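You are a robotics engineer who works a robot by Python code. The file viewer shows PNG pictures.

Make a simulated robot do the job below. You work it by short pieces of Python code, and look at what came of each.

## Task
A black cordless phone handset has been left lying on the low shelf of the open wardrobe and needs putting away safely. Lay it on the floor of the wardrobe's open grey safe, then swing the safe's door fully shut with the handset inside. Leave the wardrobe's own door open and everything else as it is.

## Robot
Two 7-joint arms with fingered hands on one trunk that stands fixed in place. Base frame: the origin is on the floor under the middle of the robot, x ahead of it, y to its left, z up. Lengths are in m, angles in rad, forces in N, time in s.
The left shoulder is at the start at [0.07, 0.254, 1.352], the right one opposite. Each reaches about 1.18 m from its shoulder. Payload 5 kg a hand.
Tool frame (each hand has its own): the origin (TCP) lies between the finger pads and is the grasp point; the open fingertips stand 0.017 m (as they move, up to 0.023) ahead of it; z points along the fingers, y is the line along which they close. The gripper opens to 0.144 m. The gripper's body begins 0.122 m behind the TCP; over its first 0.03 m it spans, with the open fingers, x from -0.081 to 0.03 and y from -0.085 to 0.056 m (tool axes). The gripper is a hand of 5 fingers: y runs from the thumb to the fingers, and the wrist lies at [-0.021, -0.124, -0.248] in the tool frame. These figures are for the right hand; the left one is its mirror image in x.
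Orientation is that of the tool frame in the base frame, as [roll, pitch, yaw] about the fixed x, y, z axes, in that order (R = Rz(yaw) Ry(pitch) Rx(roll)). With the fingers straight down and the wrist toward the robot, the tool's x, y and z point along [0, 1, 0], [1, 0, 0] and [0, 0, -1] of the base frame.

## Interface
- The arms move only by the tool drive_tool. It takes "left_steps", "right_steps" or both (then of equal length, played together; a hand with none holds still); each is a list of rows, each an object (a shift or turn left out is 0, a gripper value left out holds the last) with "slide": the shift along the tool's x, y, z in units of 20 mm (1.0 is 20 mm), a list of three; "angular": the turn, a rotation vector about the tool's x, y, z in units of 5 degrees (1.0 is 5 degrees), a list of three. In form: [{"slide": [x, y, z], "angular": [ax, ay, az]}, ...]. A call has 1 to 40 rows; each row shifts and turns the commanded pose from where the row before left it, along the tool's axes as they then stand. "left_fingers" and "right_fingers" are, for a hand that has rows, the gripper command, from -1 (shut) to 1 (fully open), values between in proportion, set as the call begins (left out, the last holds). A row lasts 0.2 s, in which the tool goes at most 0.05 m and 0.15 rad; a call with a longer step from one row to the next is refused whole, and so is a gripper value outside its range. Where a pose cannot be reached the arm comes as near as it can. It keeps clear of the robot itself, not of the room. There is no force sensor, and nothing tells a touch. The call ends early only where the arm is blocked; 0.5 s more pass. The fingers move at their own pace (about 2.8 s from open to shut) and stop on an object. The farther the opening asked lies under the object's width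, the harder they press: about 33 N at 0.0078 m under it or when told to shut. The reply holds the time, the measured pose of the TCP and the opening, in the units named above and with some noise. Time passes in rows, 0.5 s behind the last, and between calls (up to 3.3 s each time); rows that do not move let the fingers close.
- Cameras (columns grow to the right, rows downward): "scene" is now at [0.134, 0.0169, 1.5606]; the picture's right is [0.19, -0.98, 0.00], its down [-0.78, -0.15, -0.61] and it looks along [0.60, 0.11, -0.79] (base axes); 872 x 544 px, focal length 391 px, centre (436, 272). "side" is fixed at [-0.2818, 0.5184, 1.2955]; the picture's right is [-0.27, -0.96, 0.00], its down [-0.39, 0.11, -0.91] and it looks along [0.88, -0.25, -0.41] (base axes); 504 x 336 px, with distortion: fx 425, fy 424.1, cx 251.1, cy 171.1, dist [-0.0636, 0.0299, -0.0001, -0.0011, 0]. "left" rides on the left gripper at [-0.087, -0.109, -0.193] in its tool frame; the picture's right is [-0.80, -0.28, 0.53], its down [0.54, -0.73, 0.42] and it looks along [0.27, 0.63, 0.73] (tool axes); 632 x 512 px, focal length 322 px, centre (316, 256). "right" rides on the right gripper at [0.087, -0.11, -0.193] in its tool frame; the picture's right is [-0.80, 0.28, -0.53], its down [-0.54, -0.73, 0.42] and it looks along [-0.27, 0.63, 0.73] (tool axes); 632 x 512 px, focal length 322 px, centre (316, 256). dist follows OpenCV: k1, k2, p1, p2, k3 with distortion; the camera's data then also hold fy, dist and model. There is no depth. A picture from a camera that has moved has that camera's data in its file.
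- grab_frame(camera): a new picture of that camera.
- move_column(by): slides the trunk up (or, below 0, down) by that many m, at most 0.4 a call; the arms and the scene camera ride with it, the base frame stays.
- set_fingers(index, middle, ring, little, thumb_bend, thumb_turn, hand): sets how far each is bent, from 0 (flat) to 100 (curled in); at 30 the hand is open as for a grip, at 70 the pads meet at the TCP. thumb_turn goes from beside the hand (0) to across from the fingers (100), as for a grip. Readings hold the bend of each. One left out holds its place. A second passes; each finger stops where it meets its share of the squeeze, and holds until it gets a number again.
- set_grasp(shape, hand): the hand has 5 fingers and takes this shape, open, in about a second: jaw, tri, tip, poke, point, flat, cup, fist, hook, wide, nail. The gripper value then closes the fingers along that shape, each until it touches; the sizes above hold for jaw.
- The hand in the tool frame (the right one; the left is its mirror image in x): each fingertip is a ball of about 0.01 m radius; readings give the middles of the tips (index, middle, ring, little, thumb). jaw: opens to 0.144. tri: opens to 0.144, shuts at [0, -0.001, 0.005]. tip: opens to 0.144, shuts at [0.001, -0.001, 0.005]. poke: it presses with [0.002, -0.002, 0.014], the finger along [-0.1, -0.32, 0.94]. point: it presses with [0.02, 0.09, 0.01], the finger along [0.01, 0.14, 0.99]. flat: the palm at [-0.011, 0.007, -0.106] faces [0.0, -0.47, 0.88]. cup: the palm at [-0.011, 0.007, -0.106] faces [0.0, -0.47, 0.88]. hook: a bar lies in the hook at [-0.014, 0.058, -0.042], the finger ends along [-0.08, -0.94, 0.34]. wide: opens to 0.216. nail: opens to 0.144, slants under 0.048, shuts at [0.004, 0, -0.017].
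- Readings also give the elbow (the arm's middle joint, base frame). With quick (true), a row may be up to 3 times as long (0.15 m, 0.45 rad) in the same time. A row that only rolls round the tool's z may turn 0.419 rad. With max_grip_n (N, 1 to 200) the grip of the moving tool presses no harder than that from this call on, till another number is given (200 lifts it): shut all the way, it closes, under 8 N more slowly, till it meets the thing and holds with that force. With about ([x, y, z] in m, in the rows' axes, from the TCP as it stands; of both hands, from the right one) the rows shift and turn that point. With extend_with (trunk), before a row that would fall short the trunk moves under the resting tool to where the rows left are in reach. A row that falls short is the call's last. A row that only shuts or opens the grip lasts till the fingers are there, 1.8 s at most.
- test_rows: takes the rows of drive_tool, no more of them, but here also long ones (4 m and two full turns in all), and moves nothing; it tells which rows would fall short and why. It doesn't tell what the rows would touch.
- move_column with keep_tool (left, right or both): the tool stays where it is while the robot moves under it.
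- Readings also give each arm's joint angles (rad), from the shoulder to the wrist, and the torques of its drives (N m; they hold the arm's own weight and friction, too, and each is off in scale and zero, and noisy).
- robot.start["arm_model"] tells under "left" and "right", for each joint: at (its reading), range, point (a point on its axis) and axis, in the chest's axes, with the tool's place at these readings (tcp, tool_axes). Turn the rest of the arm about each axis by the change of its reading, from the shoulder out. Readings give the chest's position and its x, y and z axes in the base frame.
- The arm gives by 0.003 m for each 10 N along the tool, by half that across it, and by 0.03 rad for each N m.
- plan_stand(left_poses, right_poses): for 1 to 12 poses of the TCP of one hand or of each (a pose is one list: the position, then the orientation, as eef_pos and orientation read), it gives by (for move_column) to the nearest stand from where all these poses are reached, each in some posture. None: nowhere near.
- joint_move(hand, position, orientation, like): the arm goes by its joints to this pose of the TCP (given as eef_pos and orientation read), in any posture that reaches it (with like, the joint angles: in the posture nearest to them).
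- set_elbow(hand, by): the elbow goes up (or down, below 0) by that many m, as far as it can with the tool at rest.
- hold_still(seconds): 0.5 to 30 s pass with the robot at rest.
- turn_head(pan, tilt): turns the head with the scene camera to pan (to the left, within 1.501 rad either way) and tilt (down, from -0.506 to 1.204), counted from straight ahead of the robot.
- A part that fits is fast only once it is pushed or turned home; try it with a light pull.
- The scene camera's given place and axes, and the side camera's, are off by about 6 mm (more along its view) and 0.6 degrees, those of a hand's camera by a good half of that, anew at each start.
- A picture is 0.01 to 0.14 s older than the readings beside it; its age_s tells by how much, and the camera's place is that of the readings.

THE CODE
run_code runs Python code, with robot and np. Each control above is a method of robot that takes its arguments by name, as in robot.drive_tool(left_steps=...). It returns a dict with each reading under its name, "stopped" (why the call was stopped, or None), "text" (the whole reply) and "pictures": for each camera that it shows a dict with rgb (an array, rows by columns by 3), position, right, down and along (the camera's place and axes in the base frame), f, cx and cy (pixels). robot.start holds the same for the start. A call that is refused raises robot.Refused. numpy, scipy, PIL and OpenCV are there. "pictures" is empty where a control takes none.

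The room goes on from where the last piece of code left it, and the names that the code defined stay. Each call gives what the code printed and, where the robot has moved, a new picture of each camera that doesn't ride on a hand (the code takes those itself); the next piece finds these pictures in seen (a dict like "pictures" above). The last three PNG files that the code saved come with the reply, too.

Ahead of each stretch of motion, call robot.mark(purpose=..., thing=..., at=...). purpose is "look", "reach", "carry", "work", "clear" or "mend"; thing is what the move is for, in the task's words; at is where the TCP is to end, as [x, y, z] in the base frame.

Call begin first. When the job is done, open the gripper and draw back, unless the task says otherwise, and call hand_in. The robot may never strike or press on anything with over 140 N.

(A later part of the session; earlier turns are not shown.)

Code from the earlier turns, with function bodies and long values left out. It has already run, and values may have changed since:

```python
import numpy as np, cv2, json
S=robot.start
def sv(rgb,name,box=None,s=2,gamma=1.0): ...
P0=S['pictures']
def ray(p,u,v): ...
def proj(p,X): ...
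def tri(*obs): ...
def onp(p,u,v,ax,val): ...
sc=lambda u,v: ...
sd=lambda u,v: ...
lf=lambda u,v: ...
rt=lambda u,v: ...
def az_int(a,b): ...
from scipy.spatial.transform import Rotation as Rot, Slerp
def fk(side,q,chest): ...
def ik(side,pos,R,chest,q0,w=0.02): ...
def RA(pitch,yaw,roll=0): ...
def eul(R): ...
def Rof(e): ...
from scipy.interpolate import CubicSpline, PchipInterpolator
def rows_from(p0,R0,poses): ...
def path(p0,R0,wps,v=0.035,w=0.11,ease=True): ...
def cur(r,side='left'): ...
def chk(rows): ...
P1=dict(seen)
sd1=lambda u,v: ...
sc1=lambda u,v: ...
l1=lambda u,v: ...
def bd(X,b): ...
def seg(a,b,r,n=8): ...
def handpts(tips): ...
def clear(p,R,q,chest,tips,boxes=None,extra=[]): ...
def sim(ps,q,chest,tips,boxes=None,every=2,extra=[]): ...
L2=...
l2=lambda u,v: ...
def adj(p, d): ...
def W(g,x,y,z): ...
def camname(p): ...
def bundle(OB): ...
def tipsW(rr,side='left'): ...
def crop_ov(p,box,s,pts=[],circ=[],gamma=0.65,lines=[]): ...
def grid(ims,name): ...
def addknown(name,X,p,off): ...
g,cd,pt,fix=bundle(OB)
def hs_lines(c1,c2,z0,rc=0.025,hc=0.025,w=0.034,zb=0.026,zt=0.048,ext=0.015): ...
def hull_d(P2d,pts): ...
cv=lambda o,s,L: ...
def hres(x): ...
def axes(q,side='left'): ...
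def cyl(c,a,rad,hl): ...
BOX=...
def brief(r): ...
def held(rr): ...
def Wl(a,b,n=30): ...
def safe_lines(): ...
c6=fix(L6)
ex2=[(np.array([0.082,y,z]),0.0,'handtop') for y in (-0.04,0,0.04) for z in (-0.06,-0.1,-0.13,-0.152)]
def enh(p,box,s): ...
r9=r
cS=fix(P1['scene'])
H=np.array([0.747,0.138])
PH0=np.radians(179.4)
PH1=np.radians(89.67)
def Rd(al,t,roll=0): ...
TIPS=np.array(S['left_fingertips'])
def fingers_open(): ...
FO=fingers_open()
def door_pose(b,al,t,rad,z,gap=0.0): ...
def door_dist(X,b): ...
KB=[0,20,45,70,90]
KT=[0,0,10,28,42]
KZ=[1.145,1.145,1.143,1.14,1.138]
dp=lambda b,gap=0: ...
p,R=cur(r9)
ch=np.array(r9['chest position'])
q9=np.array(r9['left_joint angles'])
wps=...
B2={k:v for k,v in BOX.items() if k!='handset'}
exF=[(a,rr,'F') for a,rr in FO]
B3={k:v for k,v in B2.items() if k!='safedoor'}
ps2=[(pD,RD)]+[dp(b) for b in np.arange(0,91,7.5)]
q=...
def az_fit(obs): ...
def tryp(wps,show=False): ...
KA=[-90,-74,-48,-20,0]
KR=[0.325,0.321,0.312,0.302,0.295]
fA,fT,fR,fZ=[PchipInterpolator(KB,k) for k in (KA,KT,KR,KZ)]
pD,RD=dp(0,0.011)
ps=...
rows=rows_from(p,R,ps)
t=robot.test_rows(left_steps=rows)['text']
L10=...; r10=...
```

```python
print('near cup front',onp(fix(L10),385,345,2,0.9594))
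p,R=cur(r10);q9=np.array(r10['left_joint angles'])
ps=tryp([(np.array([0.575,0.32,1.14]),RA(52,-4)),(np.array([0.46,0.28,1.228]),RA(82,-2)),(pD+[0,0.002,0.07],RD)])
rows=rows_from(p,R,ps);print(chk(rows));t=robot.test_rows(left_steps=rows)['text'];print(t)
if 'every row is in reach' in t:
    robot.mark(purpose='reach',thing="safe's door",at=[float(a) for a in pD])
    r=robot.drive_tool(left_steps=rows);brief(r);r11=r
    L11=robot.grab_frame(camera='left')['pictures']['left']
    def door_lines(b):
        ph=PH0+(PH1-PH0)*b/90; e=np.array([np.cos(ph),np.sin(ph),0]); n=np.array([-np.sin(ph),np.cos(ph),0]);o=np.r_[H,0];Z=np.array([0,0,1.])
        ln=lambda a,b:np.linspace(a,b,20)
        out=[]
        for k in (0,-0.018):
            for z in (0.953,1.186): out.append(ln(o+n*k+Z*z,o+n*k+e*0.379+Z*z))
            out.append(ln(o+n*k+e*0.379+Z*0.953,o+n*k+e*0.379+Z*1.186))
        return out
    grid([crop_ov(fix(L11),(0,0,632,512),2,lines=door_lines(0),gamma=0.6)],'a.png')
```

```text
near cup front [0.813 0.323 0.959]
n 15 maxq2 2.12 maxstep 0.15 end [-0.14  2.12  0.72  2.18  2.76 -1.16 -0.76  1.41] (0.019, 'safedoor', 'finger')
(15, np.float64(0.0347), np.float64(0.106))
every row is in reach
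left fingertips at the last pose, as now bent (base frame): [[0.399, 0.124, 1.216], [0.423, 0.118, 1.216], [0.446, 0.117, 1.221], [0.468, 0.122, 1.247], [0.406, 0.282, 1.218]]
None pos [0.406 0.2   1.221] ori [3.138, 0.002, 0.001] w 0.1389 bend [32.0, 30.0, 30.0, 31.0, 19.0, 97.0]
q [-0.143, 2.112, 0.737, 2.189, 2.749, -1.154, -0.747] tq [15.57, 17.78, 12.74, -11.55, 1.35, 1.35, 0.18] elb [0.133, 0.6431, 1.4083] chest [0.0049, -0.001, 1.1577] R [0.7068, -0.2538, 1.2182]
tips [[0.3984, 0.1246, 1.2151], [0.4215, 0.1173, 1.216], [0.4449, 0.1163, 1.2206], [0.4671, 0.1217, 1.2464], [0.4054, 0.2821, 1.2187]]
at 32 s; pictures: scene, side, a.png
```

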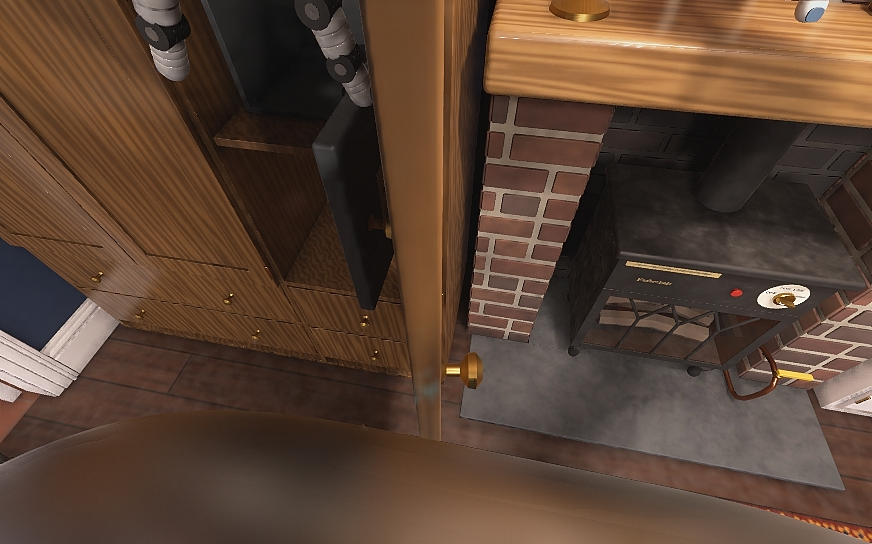

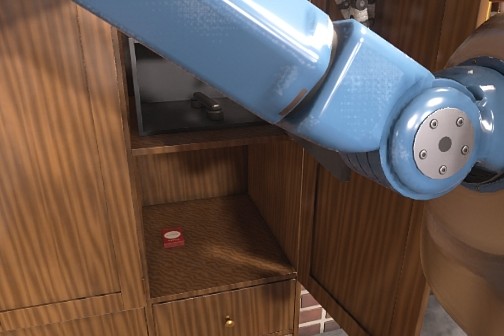

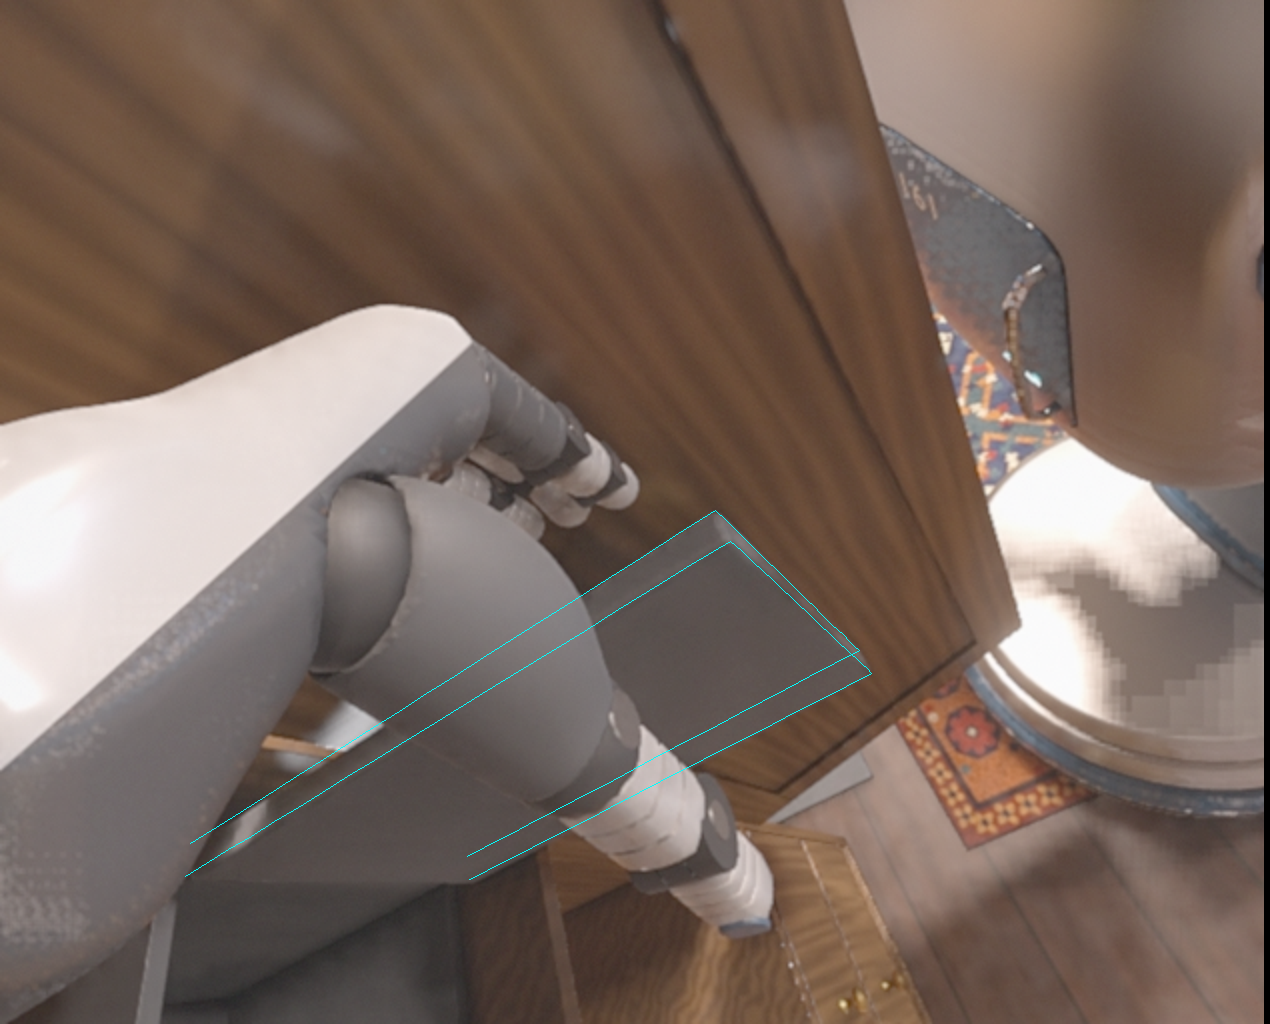

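```python
TIPS=np.array(r11['left_fingertips']);FO=fingers_open();exF=[(a,rr,'F') for a,rr in FO]
p,R=cur(r11);ch=np.array(r11['chest position']);q=np.array(r11['left_joint angles'])
pD,RD=dp(0,0.009);print(pD)
desc=[(np.r_[pD[:2],p[2]+(pD[2]-p[2])*f],RD) for f in (0.15,0.45,0.78,0.97)]
bs=[0,1.5,4,7.5,11.5,16,20.5,25,29.5,34,38.5,43,47,50.5,53,54.5]
sw=[dp(b) for b in bs]
rows=rows_from(p,R,desc+sw);print(chk(rows));t=robot.test_rows(left_steps=rows)['text'];print(t)
for b,(pp,RR) in zip([0]*4+bs+[60,67,75,82,90],desc+sw+[dp(b) for b in (60,67,75,82,90)]):
    q,e1,e2=ik('left',pp,RR,ch,q);c,pts=clear(pp,RR,q,ch,TIPS,{k:v for k,v in B3.items() if k!='wdoor2'},exF)
    hp=[h for h in handpts(TIPS) if h[2]!='finger'];X=np.array([pp+RR@h[0] for h in hp]);rr=np.array([h[1] for h in hp]);d1,d2=door_dist(X,b);d1=d1-rr
    print(b,pp,q.round(2),round(e1,3),pts[3].round(2),c[:2],'door',round(d1.min(),3))
```

```text
[0.406 0.198 1.151]
(20, np.float64(0.0233), np.float64(0.096))
every row is in reach
left fingertips at the last pose, as now bent (base frame): [[0.509, 0.347, 1.141], [0.529, 0.362, 1.143], [0.542, 0.381, 1.148], [0.546, 0.406, 1.172], [0.392, 0.446, 1.1]]
0 [0.406 0.198 1.211] [-0.16  2.11  0.73  2.19  2.74 -1.14 -0.76] 0.0 [0.14 0.64 1.41] [(0.018, 'wdoor1', 'F'), (0.176, 'rightwall', 'palm')] door 0.093
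0 [0.406 0.198 1.189] [-0.17  2.1   0.71  2.22  2.71 -1.11 -0.76] 0.0 [0.14 0.64 1.4 ] [(0.018, 'wdoor1', 'F'), (0.176, 'rightwall', 'palm')] door 0.072
0 [0.406 0.198 1.166] [-0.19  2.08  0.68  2.26  2.67 -1.07 -0.77] 0.0 [0.14 0.65 1.39] [(0.018, 'wdoor1', 'F'), (0.176, 'rightwall', 'palm')] door 0.049
0 [0.406 0.198 1.153] [-0.2   2.08  0.67  2.28  2.65 -1.05 -0.77] 0.0 [0.14 0.65 1.39] [(0.018, 'wdoor1', 'F'), (0.176, 'rightwall', 'palm')] door 0.036
0 [0.406 0.207 1.151] [-0.19  2.05  0.66  2.28  2.64 -1.07 -0.77] 0.0 [0.14 0.66 1.38] [(0.027, 'wdoor1', 'F'), (0.177, 'rightwall', 'palm')] door 0.033
1.5 [0.405 0.215 1.151] [-0.17  2.03  0.64  2.28  2.62 -1.08 -0.75] 0.0 [0.13 0.66 1.37] [(0.037, 'wdoor1', 'F'), (0.18, 'rightwall', 'palm')] door 0.033
4 [0.403 0.225 1.151] [-0.13  2.    0.61  2.29  2.6  -1.1  -0.72] 0.0 [0.13 0.67 1.36] [(0.048, 'wdoor1', 'F'), (0.183, 'rightwall', 'palm')] door 0.033
7.5 [0.4   0.239 1.151] [-0.08  1.95  0.58  2.3   2.56 -1.12 -0.67] 0.0 [0.11 0.68 1.34] [(0.063, 'wdoor1', 'F'), (0.184, 'upshelf', 'palm')] door 0.034
11.5 [0.397 0.255 1.151] [-0.02  1.9   0.55  2.3   2.51 -1.16 -0.6 ] 0.0 [0.1  0.69 1.32] [(0.08, 'wdoor1', 'F'), (0.184, 'upshelf', 'palm')] door 0.036
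16 [0.395 0.272 1.151] [ 0.04  1.83  0.51  2.31  2.46 -1.2  -0.52] 0.0 [0.09 0.7  1.29] [(0.1, 'wdoor1', 'F'), (0.183, 'upshelf', 'palm')] door 0.036
20.5 [0.395 0.289 1.151] [ 0.1   1.77  0.49  2.31  2.39 -1.25 -0.43] 0.0 [0.09 0.71 1.26] [(0.119, 'wdoor1', 'F'), (0.181, 'upshelf', 'palm')] door 0.037
25 [0.395 0.306 1.15 ] [ 0.15  1.68  0.48  2.32  2.32 -1.32 -0.33] 0.0 [0.09 0.71 1.22] [(0.138, 'wdoor1', 'F'), (0.178, 'upshelf', 'palm')] door 0.038
29.5 [0.397 0.321 1.147] [ 0.17  1.57  0.51  2.32  2.24 -1.39 -0.23] 0.0 [0.1  0.72 1.17] [(0.157, 'wdoor1', 'F'), (0.175, 'upshelf', 'palm')] door 0.038
34 [0.401 0.336 1.144] [ 0.17  1.45  0.57  2.33  2.16 -1.46 -0.14] 0.0 [0.1  0.72 1.12] [(0.168, 'wdoor1', 'upper'), (0.172, 'upshelf', 'palm')] door 0.037
38.5 [0.408 0.351 1.14 ] [ 0.15  1.36  0.63  2.33  2.08 -1.52 -0.07] 0.0 [0.11 0.71 1.08] [(0.168, 'upshelf', 'palm'), (0.168, 'wdoor1', 'upper')] door 0.037
43 [0.417 0.365 1.136] [ 0.13  1.28  0.69  2.34  2.   -1.55 -0.01] 0.0 [0.11 0.71 1.05] [(0.161, 'upshelf', 'F'), (0.168, 'wdoor1', 'upper')] door 0.036
47 [0.428 0.378 1.132] [ 0.11  1.23  0.73  2.34  1.94 -1.56  0.02] 0.0 [0.11 0.7  1.02] [(0.152, 'upshelf', 'F'), (0.168, 'wdoor1', 'upper')] door 0.034
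50.5 [0.439 0.388 1.129] [ 0.1   1.19  0.75  2.34  1.87 -1.56  0.05] 0.0 [0.11 0.69 1.  ] [(0.144, 'upshelf', 'F'), (0.165, 'leftwall', 'palm')] door 0.033
53 [0.449 0.394 1.126] [ 0.09  1.16  0.77  2.35  1.82 -1.55  0.06] 0.0 [0.11 0.69 0.99] [(0.137, 'upshelf', 'F'), (0.153, 'leftwall', 'palm')] door 0.032
54.5 [0.455 0.398 1.124] [ 0.08  1.14  0.77  2.35  1.79 -1.55  0.07] 0.0 [0.11 0.69 0.98] [(0.133, 'upshelf', 'F'), (0.146, 'leftwall', 'palm')] door 0.032
60 [0.483 0.41  1.118] [ 0.06  1.08  0.78  2.36  1.66 -1.5   0.11] 0.0 [0.11 0.68 0.96] [(0.117, 'upshelf', 'F'), (0.119, 'leftwall', 'palm')] door 0.032
67 [0.526 0.422 1.11 ] [ 0.04  1.03  0.73  2.38  1.46 -1.4   0.17] 0.0 [0.1  0.66 0.94] [(0.081, 'leftwall', 'finger'), (0.094, 'upshelf', 'F')] door 0.036
75 [0.577 0.427 1.101] [ 0.06  1.    0.61  2.39  1.21 -1.29  0.27] 0.0 [0.11 0.65 0.92] [(0.05, 'leftwall', 'finger'), (0.074, 'upshelf', 'F')] door 0.047
82 [0.622 0.425 1.094] [ 0.13  0.95  0.45  2.4   0.94 -1.23  0.39] 0.0 [0.13 0.64 0.9 ] [(0.032, 'leftwall', 'palm'), (0.065, 'upshelf', 'palm')] door 0.058
90 [0.674 0.418 1.087] [ 0.25  0.85  0.24  2.39  0.6  -1.22  0.49] 0.0 [0.18 0.61 0.87] [(0.03, 'safetop', 'F'), (0.032, 'leftwall', 'palm')] door 0.062
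at 32 s; pictures: scene, side
```

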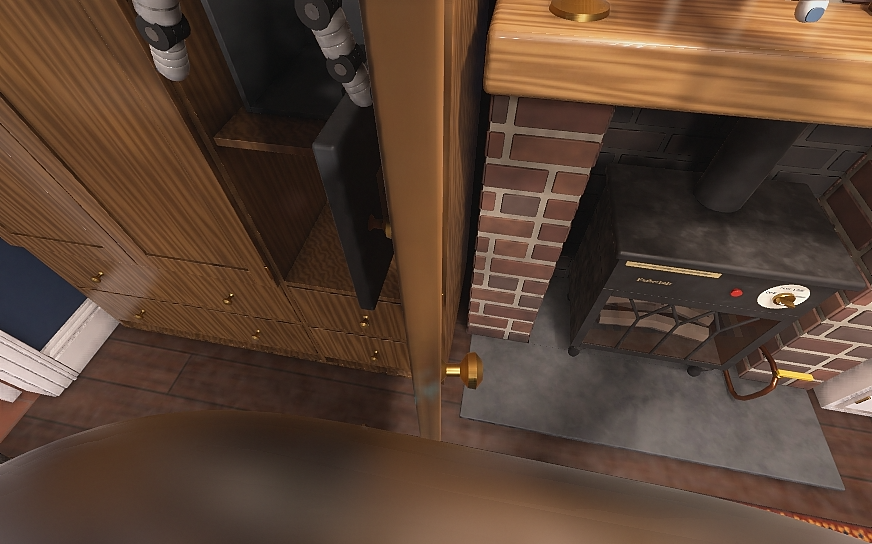

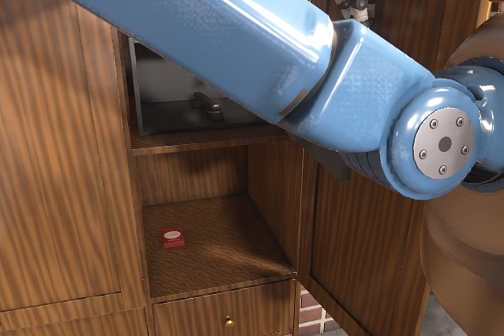

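```python
KZ=[1.138,1.137,1.135,1.135,1.136];fZ=PchipInterpolator(KB,KZ)
pD,RD=dp(0,0.009)
desc=[(np.r_[pD[:2],p[2]+(pD[2]-p[2])*f],RD) for f in (0.15,0.45,0.78,0.97)]
sw=[dp(b) for b in bs]
rows=rows_from(p,R,desc+sw);t=robot.test_rows(left_steps=rows)['text'];print(t)
if 'every row is in reach' in t:
    robot.mark(purpose='work',thing="safe's door",at=[float(a) for a in dp(90)[0]])
    r=robot.drive_tool(left_steps=rows);brief(r);r12=r;print(sw[-1][0])
    L12=robot.grab_frame(camera='left')['pictures']['left'];sc12=robot.grab_frame(camera='scene')['pictures']['scene']
    grid([crop_ov(fix(L12),(0,0,632,512),2,lines=door_lines(54.5),gamma=0.6)],'a.png')
    grid([crop_ov(fix(sc12),(0,0,460,340),2.5,lines=door_lines(54.5),gamma=0.6)],'b.png')
```

```text
every row is in reach
left fingertips at the last pose, as now bent (base frame): [[0.509, 0.347, 1.134], [0.528, 0.362, 1.136], [0.542, 0.381, 1.141], [0.545, 0.405, 1.165], [0.392, 0.446, 1.092]]
None pos [0.454 0.397 1.118] ori [2.863, -0.005, 0.924] w 0.1372 bend [31.0, 30.0, 30.0, 30.0, 18.0, 97.0]
q [0.141, 1.086, 0.749, 2.382, 1.759, -1.606, 0.094] tq [13.42, 27.91, 11.04, -2.07, -0.46, 2.52, 0.22] elb [0.1238, 0.6761, 0.9608] chest [0.0045, 0.0011, 1.1565] R [0.7064, -0.2523, 1.2187]
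tips [[0.5122, 0.3412, 1.1371], [0.5276, 0.3609, 1.1354], [0.5414, 0.3797, 1.1403], [0.5463, 0.4039, 1.1655], [0.391, 0.4444, 1.0932]]
[0.455 0.398 1.118]
at 37 s; pictures: scene, side, a.png, b.png
```

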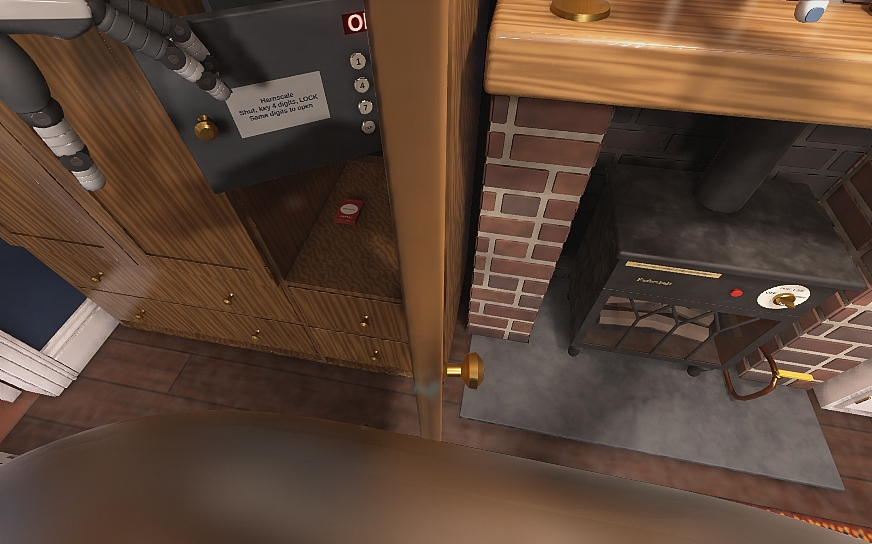

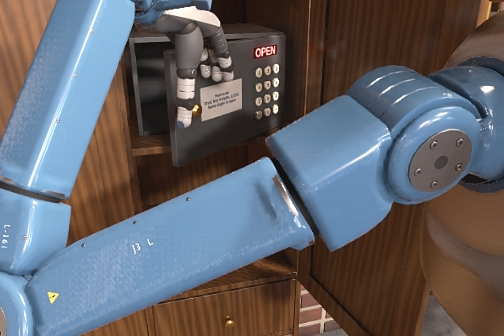

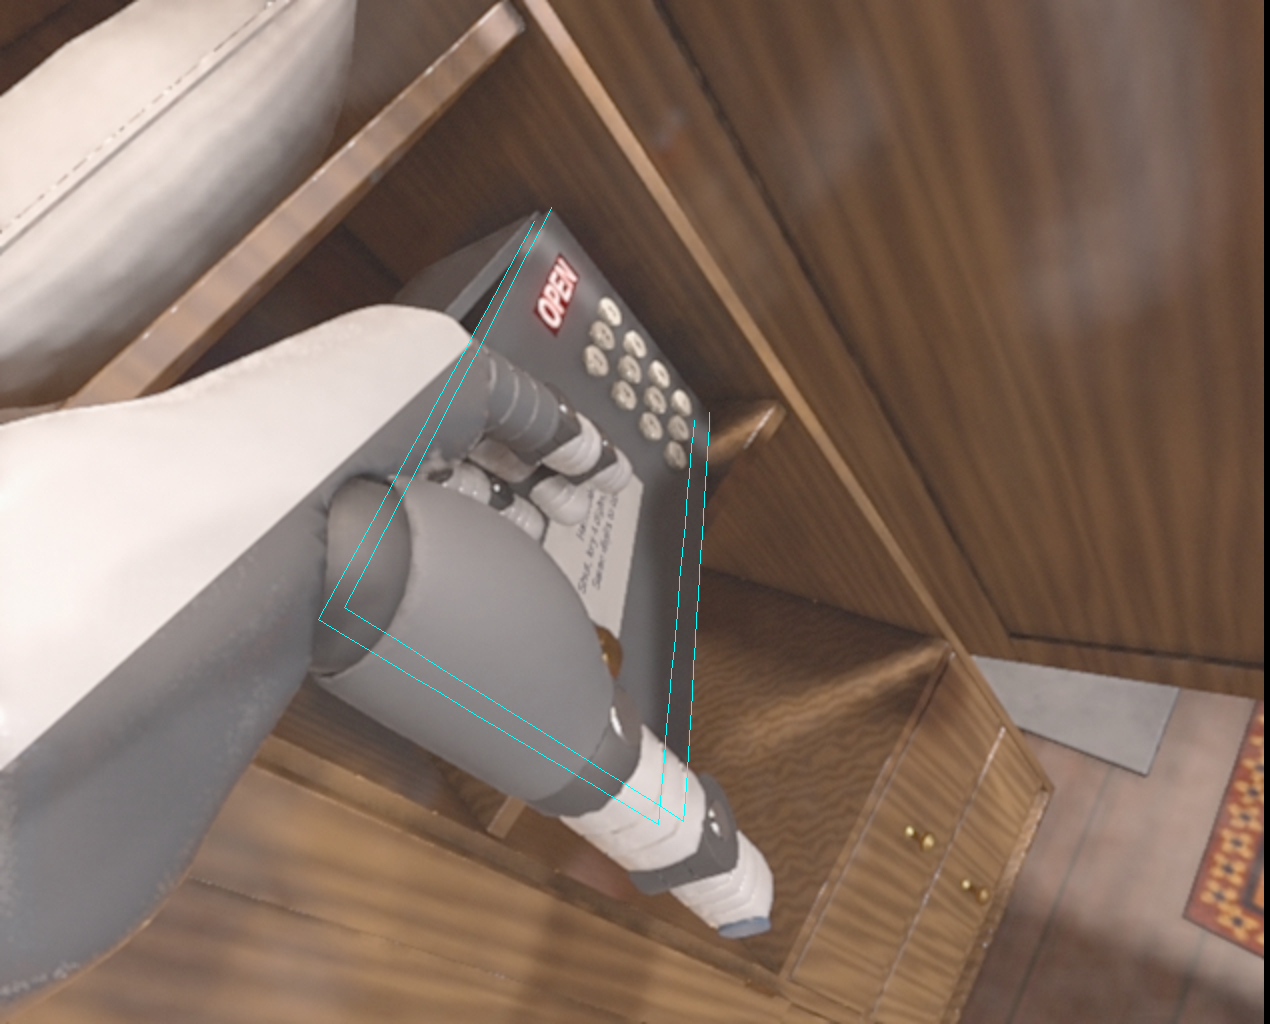

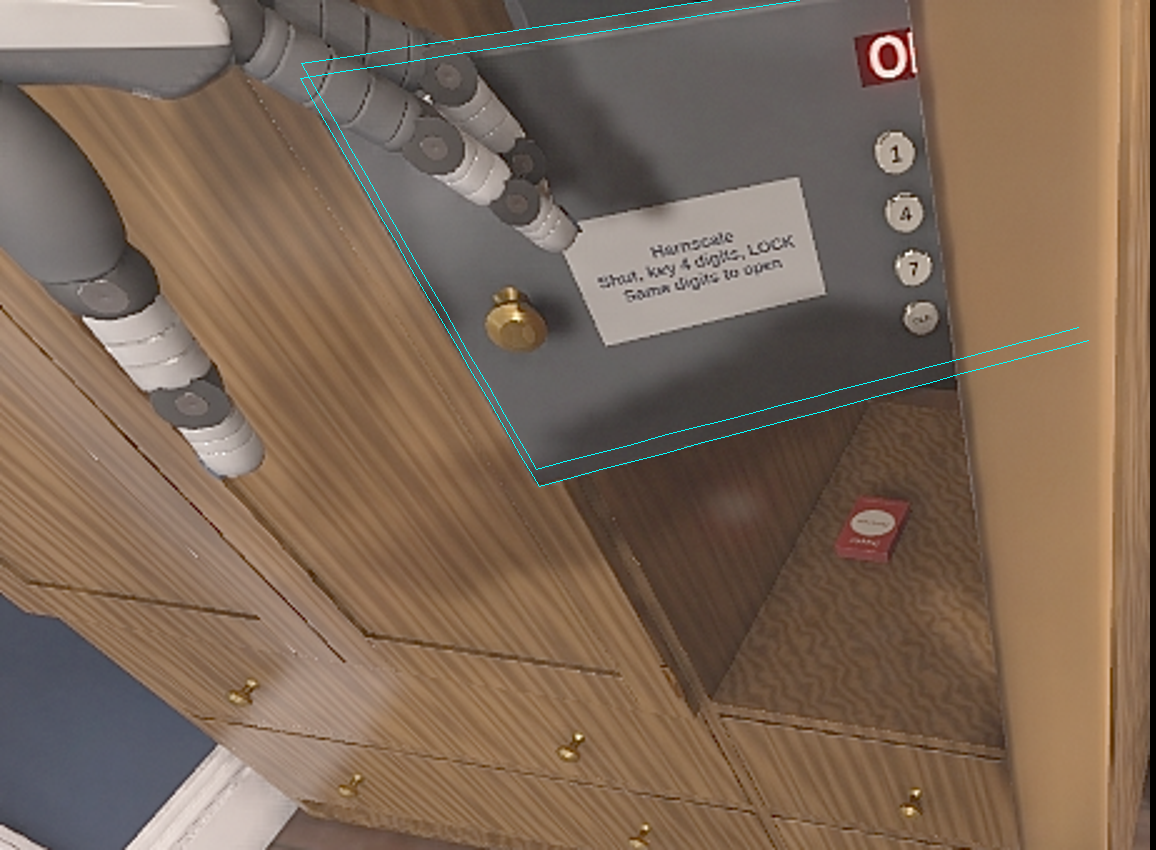

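```python
TIPS=np.array(r12['left_fingertips']);FO=fingers_open()
p,R=cur(r12)
bs2=[56,58.5,62,66,70,74,77.5,80.5,83,85,86.7,88,88.8]
sw=[dp(b) for b in bs2]
rows=rows_from(p,R,sw);print(chk(rows));t=robot.test_rows(left_steps=rows)['text'];print(t)
if 'every row is in reach' in t:
    r=robot.drive_tool(left_steps=rows);brief(r);r13=r;print(sw[-1][0])
    L13=robot.grab_frame(camera='left')['pictures']['left'];sc13=robot.grab_frame(camera='scene')['pictures']['scene']
    grid([crop_ov(fix(L13),(0,0,632,512),2,lines=door_lines(90),gamma=0.6)],'a.png')
    grid([crop_ov(fix(sc13),(150,0,400,180),5,lines=door_lines(90),gamma=0.6)],'b.png')
```

```text
(13, np.float64(0.0274), np.float64(0.095))
every row is in reach
left fingertips at the last pose, as now bent (base frame): [[0.732, 0.409, 1.138], [0.733, 0.434, 1.137], [0.731, 0.457, 1.141], [0.711, 0.48, 1.16], [0.607, 0.42, 1.03]]
None pos [0.668 0.419 1.086] ori [2.417, 0.007, 1.549] w 0.1372 bend [31.0, 30.0, 30.0, 30.0, 18.0, 97.0]
q [0.216, 0.859, 0.283, 2.412, 0.642, -1.22, 0.483] tq [20.39, 23.37, 13.13, 5.54, -1.81, 2.95, 0.12] elb [0.1677, 0.6159, 0.8675] chest [0.005, 0.0007, 1.1564] R [0.7064, -0.2526, 1.2186]
tips [[0.7322, 0.4085, 1.1375], [0.7339, 0.4334, 1.1359], [0.732, 0.4569, 1.1399], [0.712, 0.4798, 1.1578], [0.608, 0.4195, 1.0292]]
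[0.667 0.419 1.086]
at 43 s; pictures: scene, side, a.png, b.png
```

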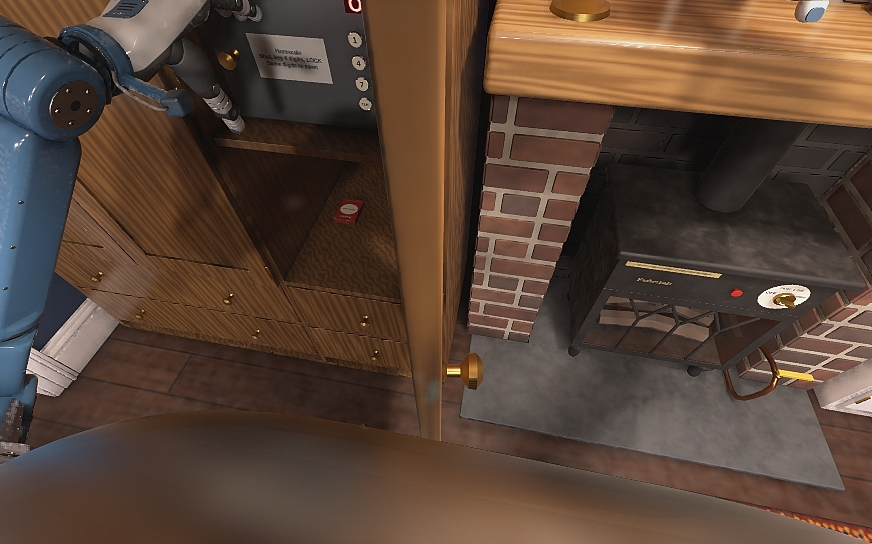

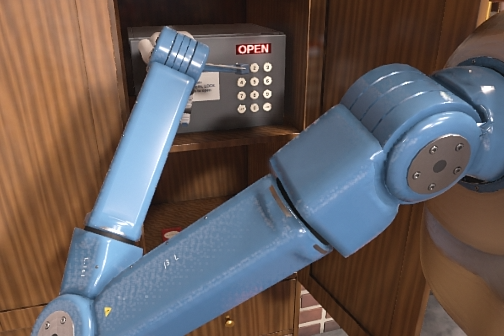

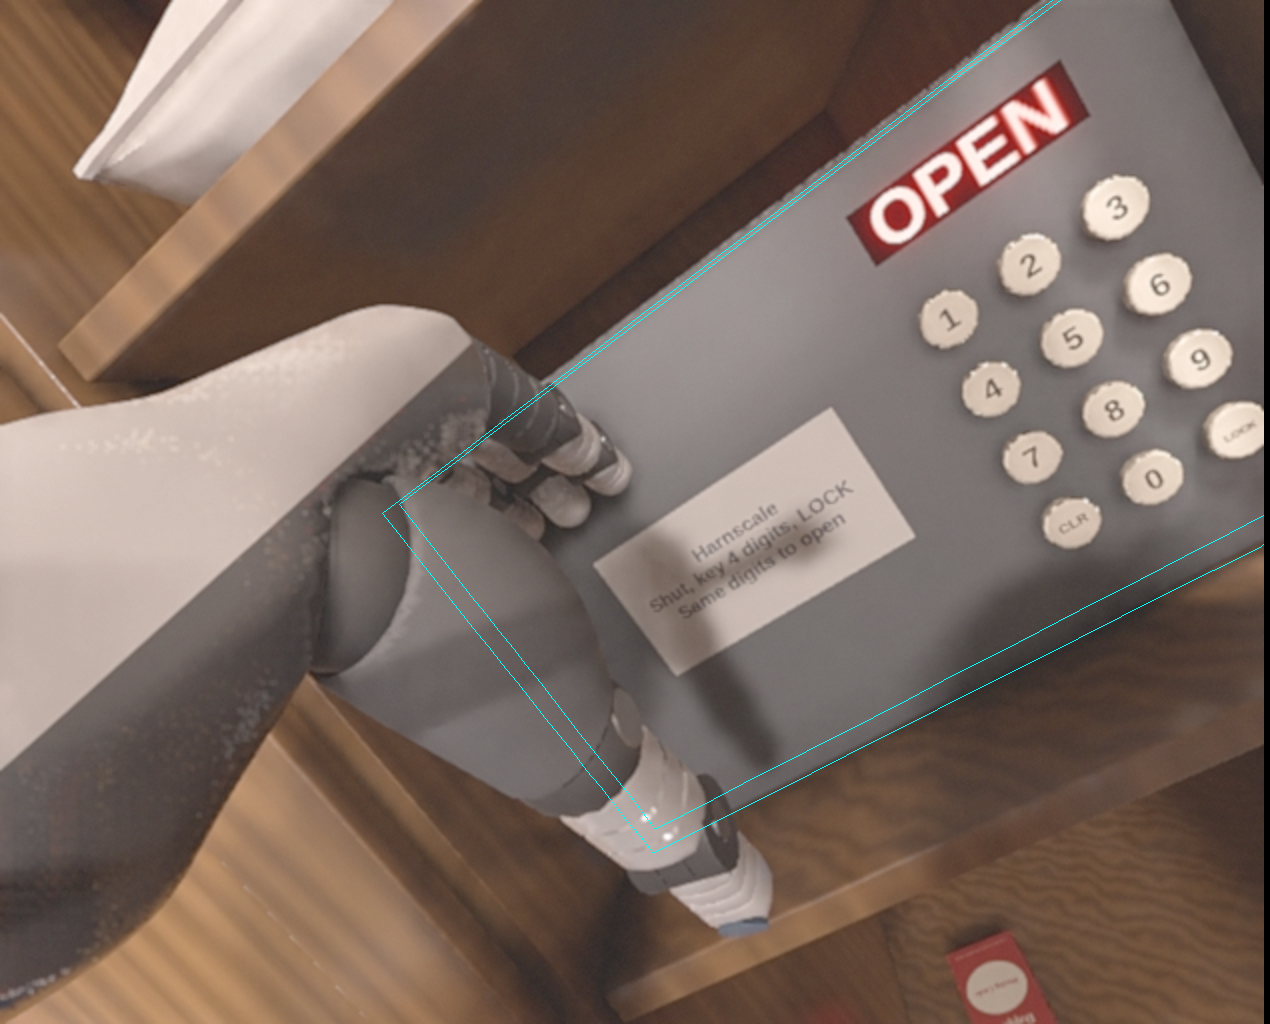

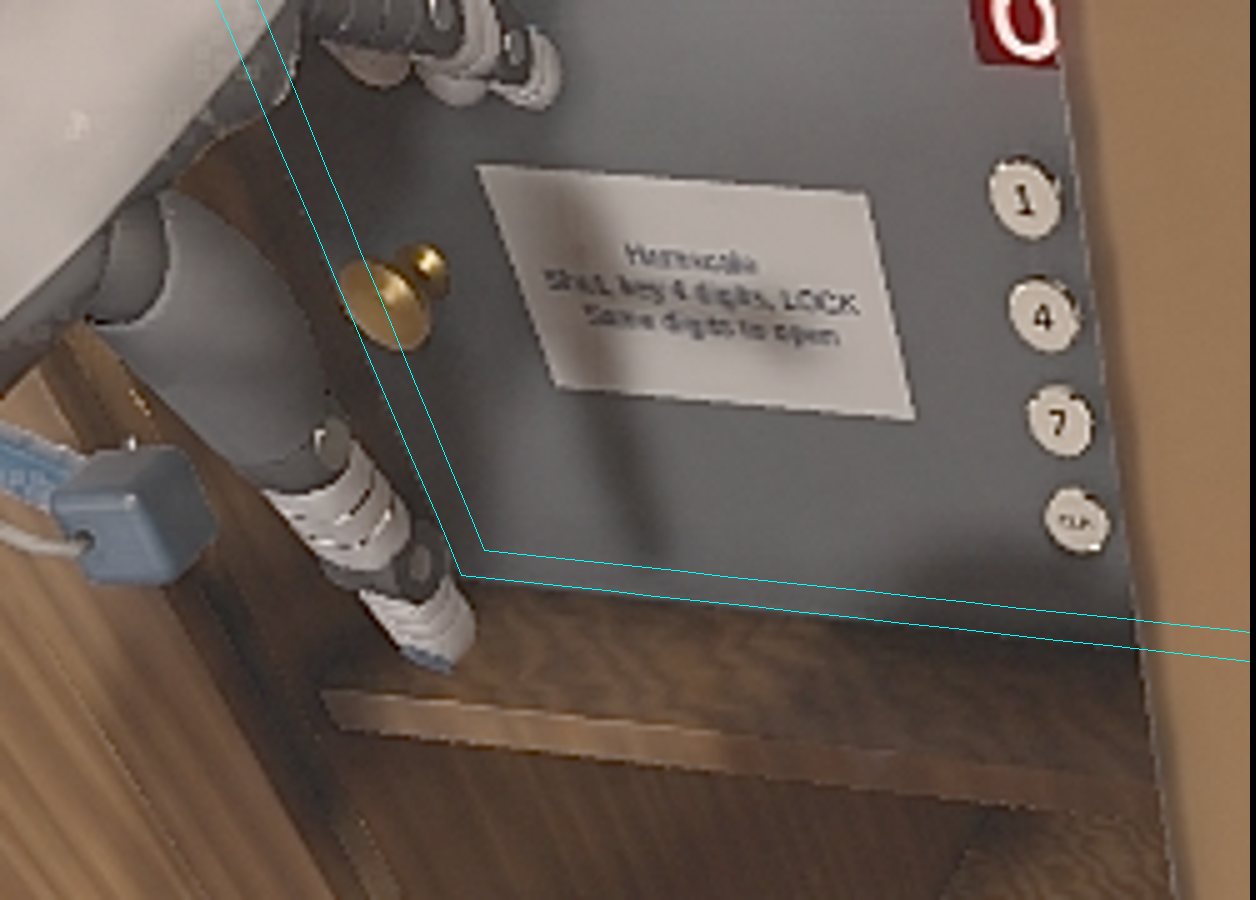

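```python
p,R=cur(r13)
rows=rows_from(p,R,[(p+[d,0,0],R) for d in (0.003,0.0055,0.007,0.008)])
r=robot.drive_tool(left_steps=rows);brief(r);r14=r
L14=robot.grab_frame(camera='left')['pictures']['left'];sc14=robot.grab_frame(camera='scene')['pictures']['scene'];sd14=robot.grab_frame(camera='side')['pictures']['side']
sd13=seen['side']
grid([crop_ov(fix(x),(210,0,390,150),3.6,gamma=0.6) for x in (sc13,sc14)],'a.png')
grid([crop_ov(fix(x),(115,10,295,150),3.8,gamma=0.6) for x in (sd13,sd14)],'b.png')
def shift(a,b,box,m=8):
    A=cv2.cvtColor(a['rgb'],cv2.COLOR_RGB2GRAY).astype(np.float32);B=cv2.cvtColor(b['rgb'],cv2.COLOR_RGB2GRAY).astype(np.float32)
    k=8;x0,y0,x1,y1=box
    T=cv2.resize(A[y0:y1,x0:x1],None,fx=k,fy=k,interpolation=cv2.INTER_CUBIC);I=cv2.resize(B[y0-m:y1+m,x0-m:x1+m],None,fx=k,fy=k,interpolation=cv2.INTER_CUBIC)
    M=cv2.matchTemplate(I,T,cv2.TM_CCOEFF_NORMED);_,mx,_,loc=cv2.minMaxLoc(M);return np.array(loc)/k-m,round(mx,2)
for n,bx in (('label',(243,30,285,82)),('knob',(219,46,242,72)),('keys',(345,30,372,112)),('card(ref)',(330,195,368,228)),('drawer(ref)',(215,285,380,345))): print(n,shift(sc13,sc14,bx))
print('px per mm',(proj(sc14,[0.75,0.43,1.07])-proj(sc14,[0.749,0.43,1.07])))
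```

```text
None pos [0.671 0.419 1.09 ] ori [2.402, 0.005, 1.549] w 0.1363 bend [33.0, 32.0, 31.0, 30.0, 19.0, 97.0]
q [0.222, 0.852, 0.274, 2.403, 0.627, -1.201, 0.478] tq [20.59, 22.8, 12.03, 2.2, -2.58, 3.6, 0.22] elb [0.1673, 0.613, 0.8681] chest [0.0039, 0.0012, 1.157] R [0.7053, -0.2532, 1.2191]
tips [[0.7319, 0.4086, 1.14], [0.7323, 0.4325, 1.139], [0.7337, 0.4561, 1.1454], [0.7135, 0.4794, 1.1632], [0.6119, 0.4196, 1.0324]]
label (array([0.75, 0.25]), 0.98)
knob (array([0.875, 0.375]), 0.94)
keys (array([0.5 , 0.25]), 0.92)
card(ref) (array([0.125, 0.125]), 0.99)
drawer(ref) (array([0.125, 0.   ]), 0.97)
px per mm [ 0.275 -0.265]
at 47 s; pictures: scene, side, a.png, b.png
```

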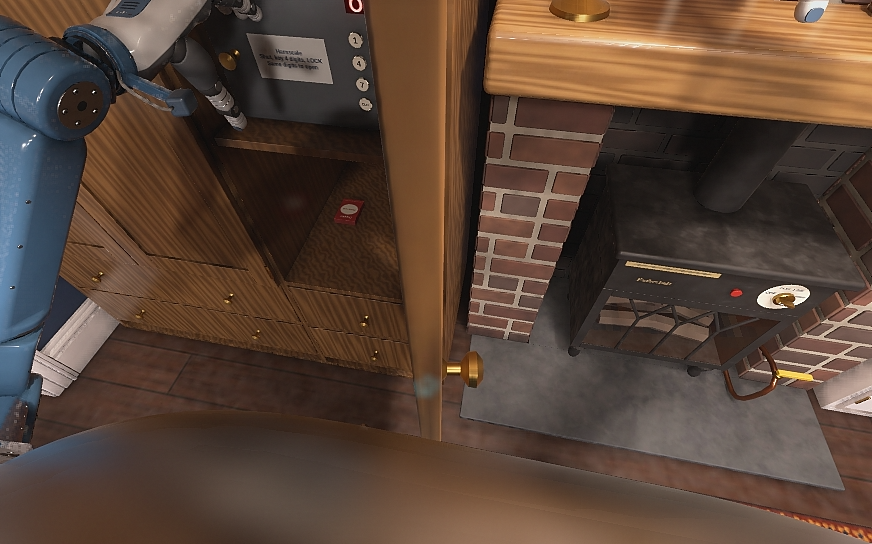

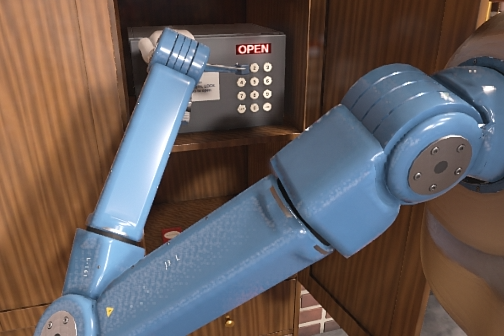

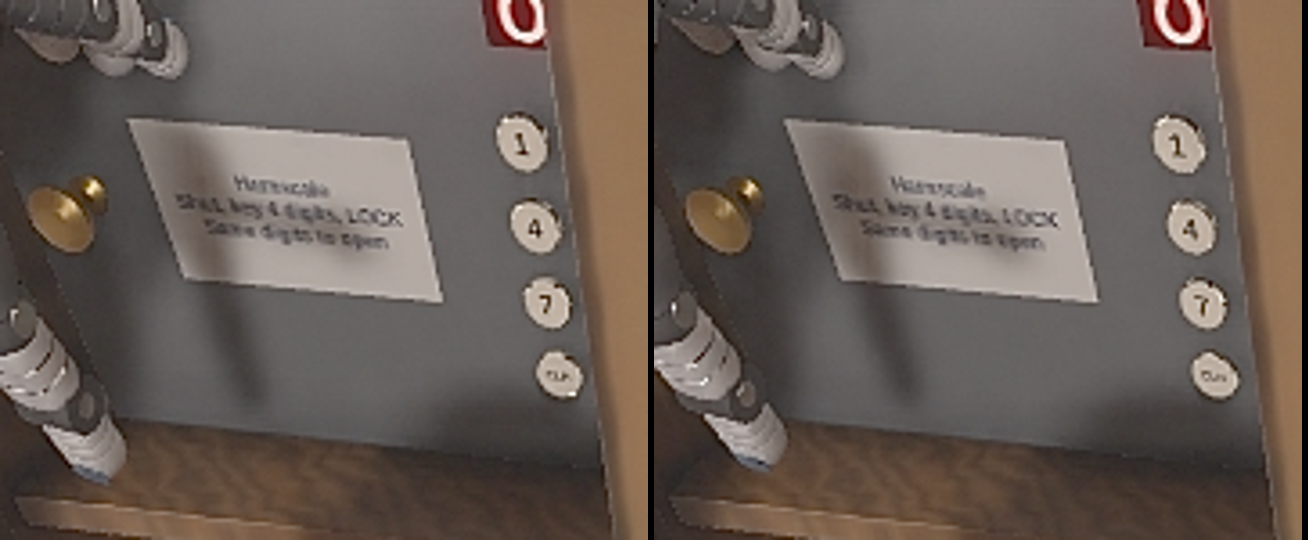

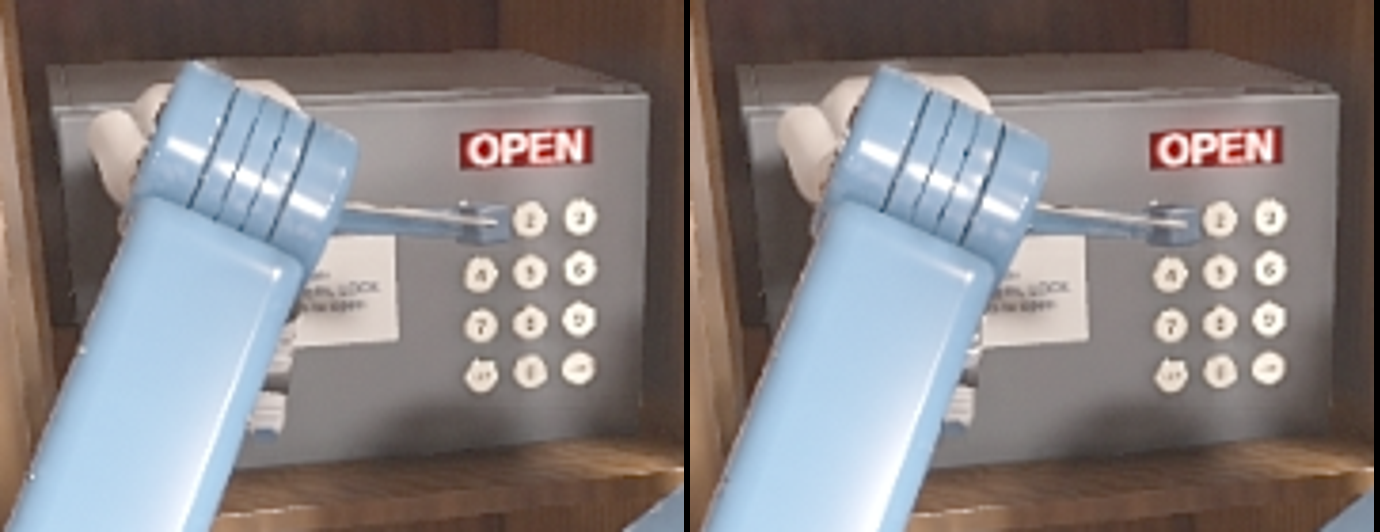

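```python
from scipy.ndimage import map_coordinates, gaussian_filter
def fit_edge(p,a,b,hw=4,n=40,ch=None):
    im=p['rgb'].astype(float); im=np.stack([gaussian_filter(im[...,k],0.8) for k in range(3)],-1)
    a,b=np.array(a,float),np.array(b,float);d=(b-a)/np.linalg.norm(b-a);nn=np.array([-d[1],d[0]]);s=np.arange(-hw,hw+.01,0.1);pts=[]
    for t in np.linspace(0,1,n):
        pr=0
        for o in (-2,-1,0,1,2):
            Q=a+(b-a)*t+d*o+s[:,None]*nn
            pr=pr+np.stack([map_coordinates(im[...,k],[Q[:,1]-0.5,Q[:,0]-0.5],order=3,mode='nearest') for k in range(3)],-1) if False else pr+np.stack([map_coordinates(im[...,k],[Q[:,1]-0.5,Q[:,0]-0.5],order=1,mode='nearest') for k in range(3)],-1)
        gr=np.linalg.norm(np.gradient(gaussian_filter(pr,(5,0)),axis=0),axis=1);pts.append(a+(b-a)*t+nn*s[gr.argmax()])
    pts=np.array(pts);keep=np.ones(len(pts),bool)
    for _ in range(3):
        c=pts[keep].mean(0);v=np.linalg.svd(pts[keep]-c)[2];e=(pts-c)@v[1];keep=np.abs(e)<=max(0.3,2*np.median(np.abs(e)))
    tt=(pts[keep]-c)@v[0];return c+v[0]*tt.min(),c+v[0]*tt.max(),round(e[keep].std(),2),keep.sum()
def hdir(c,A,B):
    n=np.cross(ray(c,*A)[1],ray(c,*B)[1]);n/=np.linalg.norm(n);d=np.cross(n,[0,0,1.]);d*=np.sign(d[1]);return np.degrees(np.arctan2(d[0],d[1])).round(2),n
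c13=fix(L13);N={}
E={'door top':((560,372),(1030,5)),'door bottom':((760,803),(1255,550)),'label top':((600,560),(826,411)),'label bot':((682,673),(910,540)),'upshelf top':((70,337),(420,5)),'upshelf bot':((100,372),(470,5)),'midshelf bot':((640,1016),(1255,749)),'midshelf top':((790,915),(1255,705))}
for k,(a,b) in E.items():
    A,B,sdv,nk=fit_edge(L13,np.array(a)/2,np.array(b)/2);h,n=hdir(c13,A,B);N[k]=n;print(k,A,B,sdv,nk,'heading',h)
def vp(keys):
    v=np.linalg.svd(np.array([N[k] for k in keys]))[2][-1];v*=np.sign(v[1]);return np.degrees([np.arctan2(v[0],v[1]),np.arcsin(v[2])]).round(2)
print('door',vp(['door top','door bottom']),'shelves',vp(['upshelf top','upshelf bot','midshelf bot']))
s13=fix(sc13);d13=fix(sd13)
scb=lambda u,v:(s13,150+u/5,v/5);sdb=lambda u,v:(d13,115+u/3.8,10+v/3.8);lb=lambda u,v:(c13,u/2,v/2)
for n,o in [('label TL',[scb(478,165),lb(593,565)]),('label BL',[scb(556,386),lb(677,677)]),('label TR',[scb(866,194),lb(832,406)]),('label BR',[scb(915,420),lb(916,537),sdb(399,340)]),('disp BL',[scb(981,64),lb(876,266),sdb(461,170)]),('disp BR',[lb(1090,116),sdb(592,164)]),('disp TR',[lb(1060,60),sdb(592,126)])]: print(n,tri(*o))
grid([crop_ov(fix(L14),(0,0,632,512),2,gamma=0.6)],'a.png')
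```

```text
door top [279.008 184.73 ] [515.938   3.703] 0.11 36 heading -1.93
door bottom [378.626 398.811] [575.576 298.691] 0.1 24 heading 0.14
label top [299.858 279.784] [412.845 205.265] 0.06 40 heading 0.77
label bot [341.068 336.617] [455.065 270.112] 0.05 40 heading 0.21
upshelf top [ 41.86  157.758] [203.382   4.51 ] 0.25 30 heading -3.25
upshelf bot [ 54.781 181.332] [234.973   2.473] 0.12 32 heading 0.08
midshelf bot [319.887 507.739] [627.391 374.248] 0.11 25 heading 0.09
midshelf top [394.049 455.394] [626.644 350.605] 0.24 35 heading 0.17
door [-0.13  0.19] shelves [-0.57  0.63]
label TL (array([0.738, 0.44 , 1.107]), [np.float64(0.0004), np.float64(0.0004)])
label BL (array([0.739, 0.44 , 1.038]), [np.float64(0.0005), np.float64(0.0005)])
label TR (array([0.741, 0.312, 1.106]), [np.float64(0.0005), np.float64(0.0005)])
label BR (array([0.742, 0.312, 1.035]), [np.float64(0.0003), np.float64(0.0016), np.float64(0.0015)])
disp BL (array([0.742, 0.268, 1.143]), [np.float64(0.0002), np.float64(0.0013), np.float64(0.0014)])
disp BR (array([0.745, 0.179, 1.143]), [np.float64(0.0012), np.float64(0.0012)])
disp TR (array([0.745, 0.179, 1.166]), [np.float64(0.0005), np.float64(0.0005)])
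at 47 s; pictures: a.png
```

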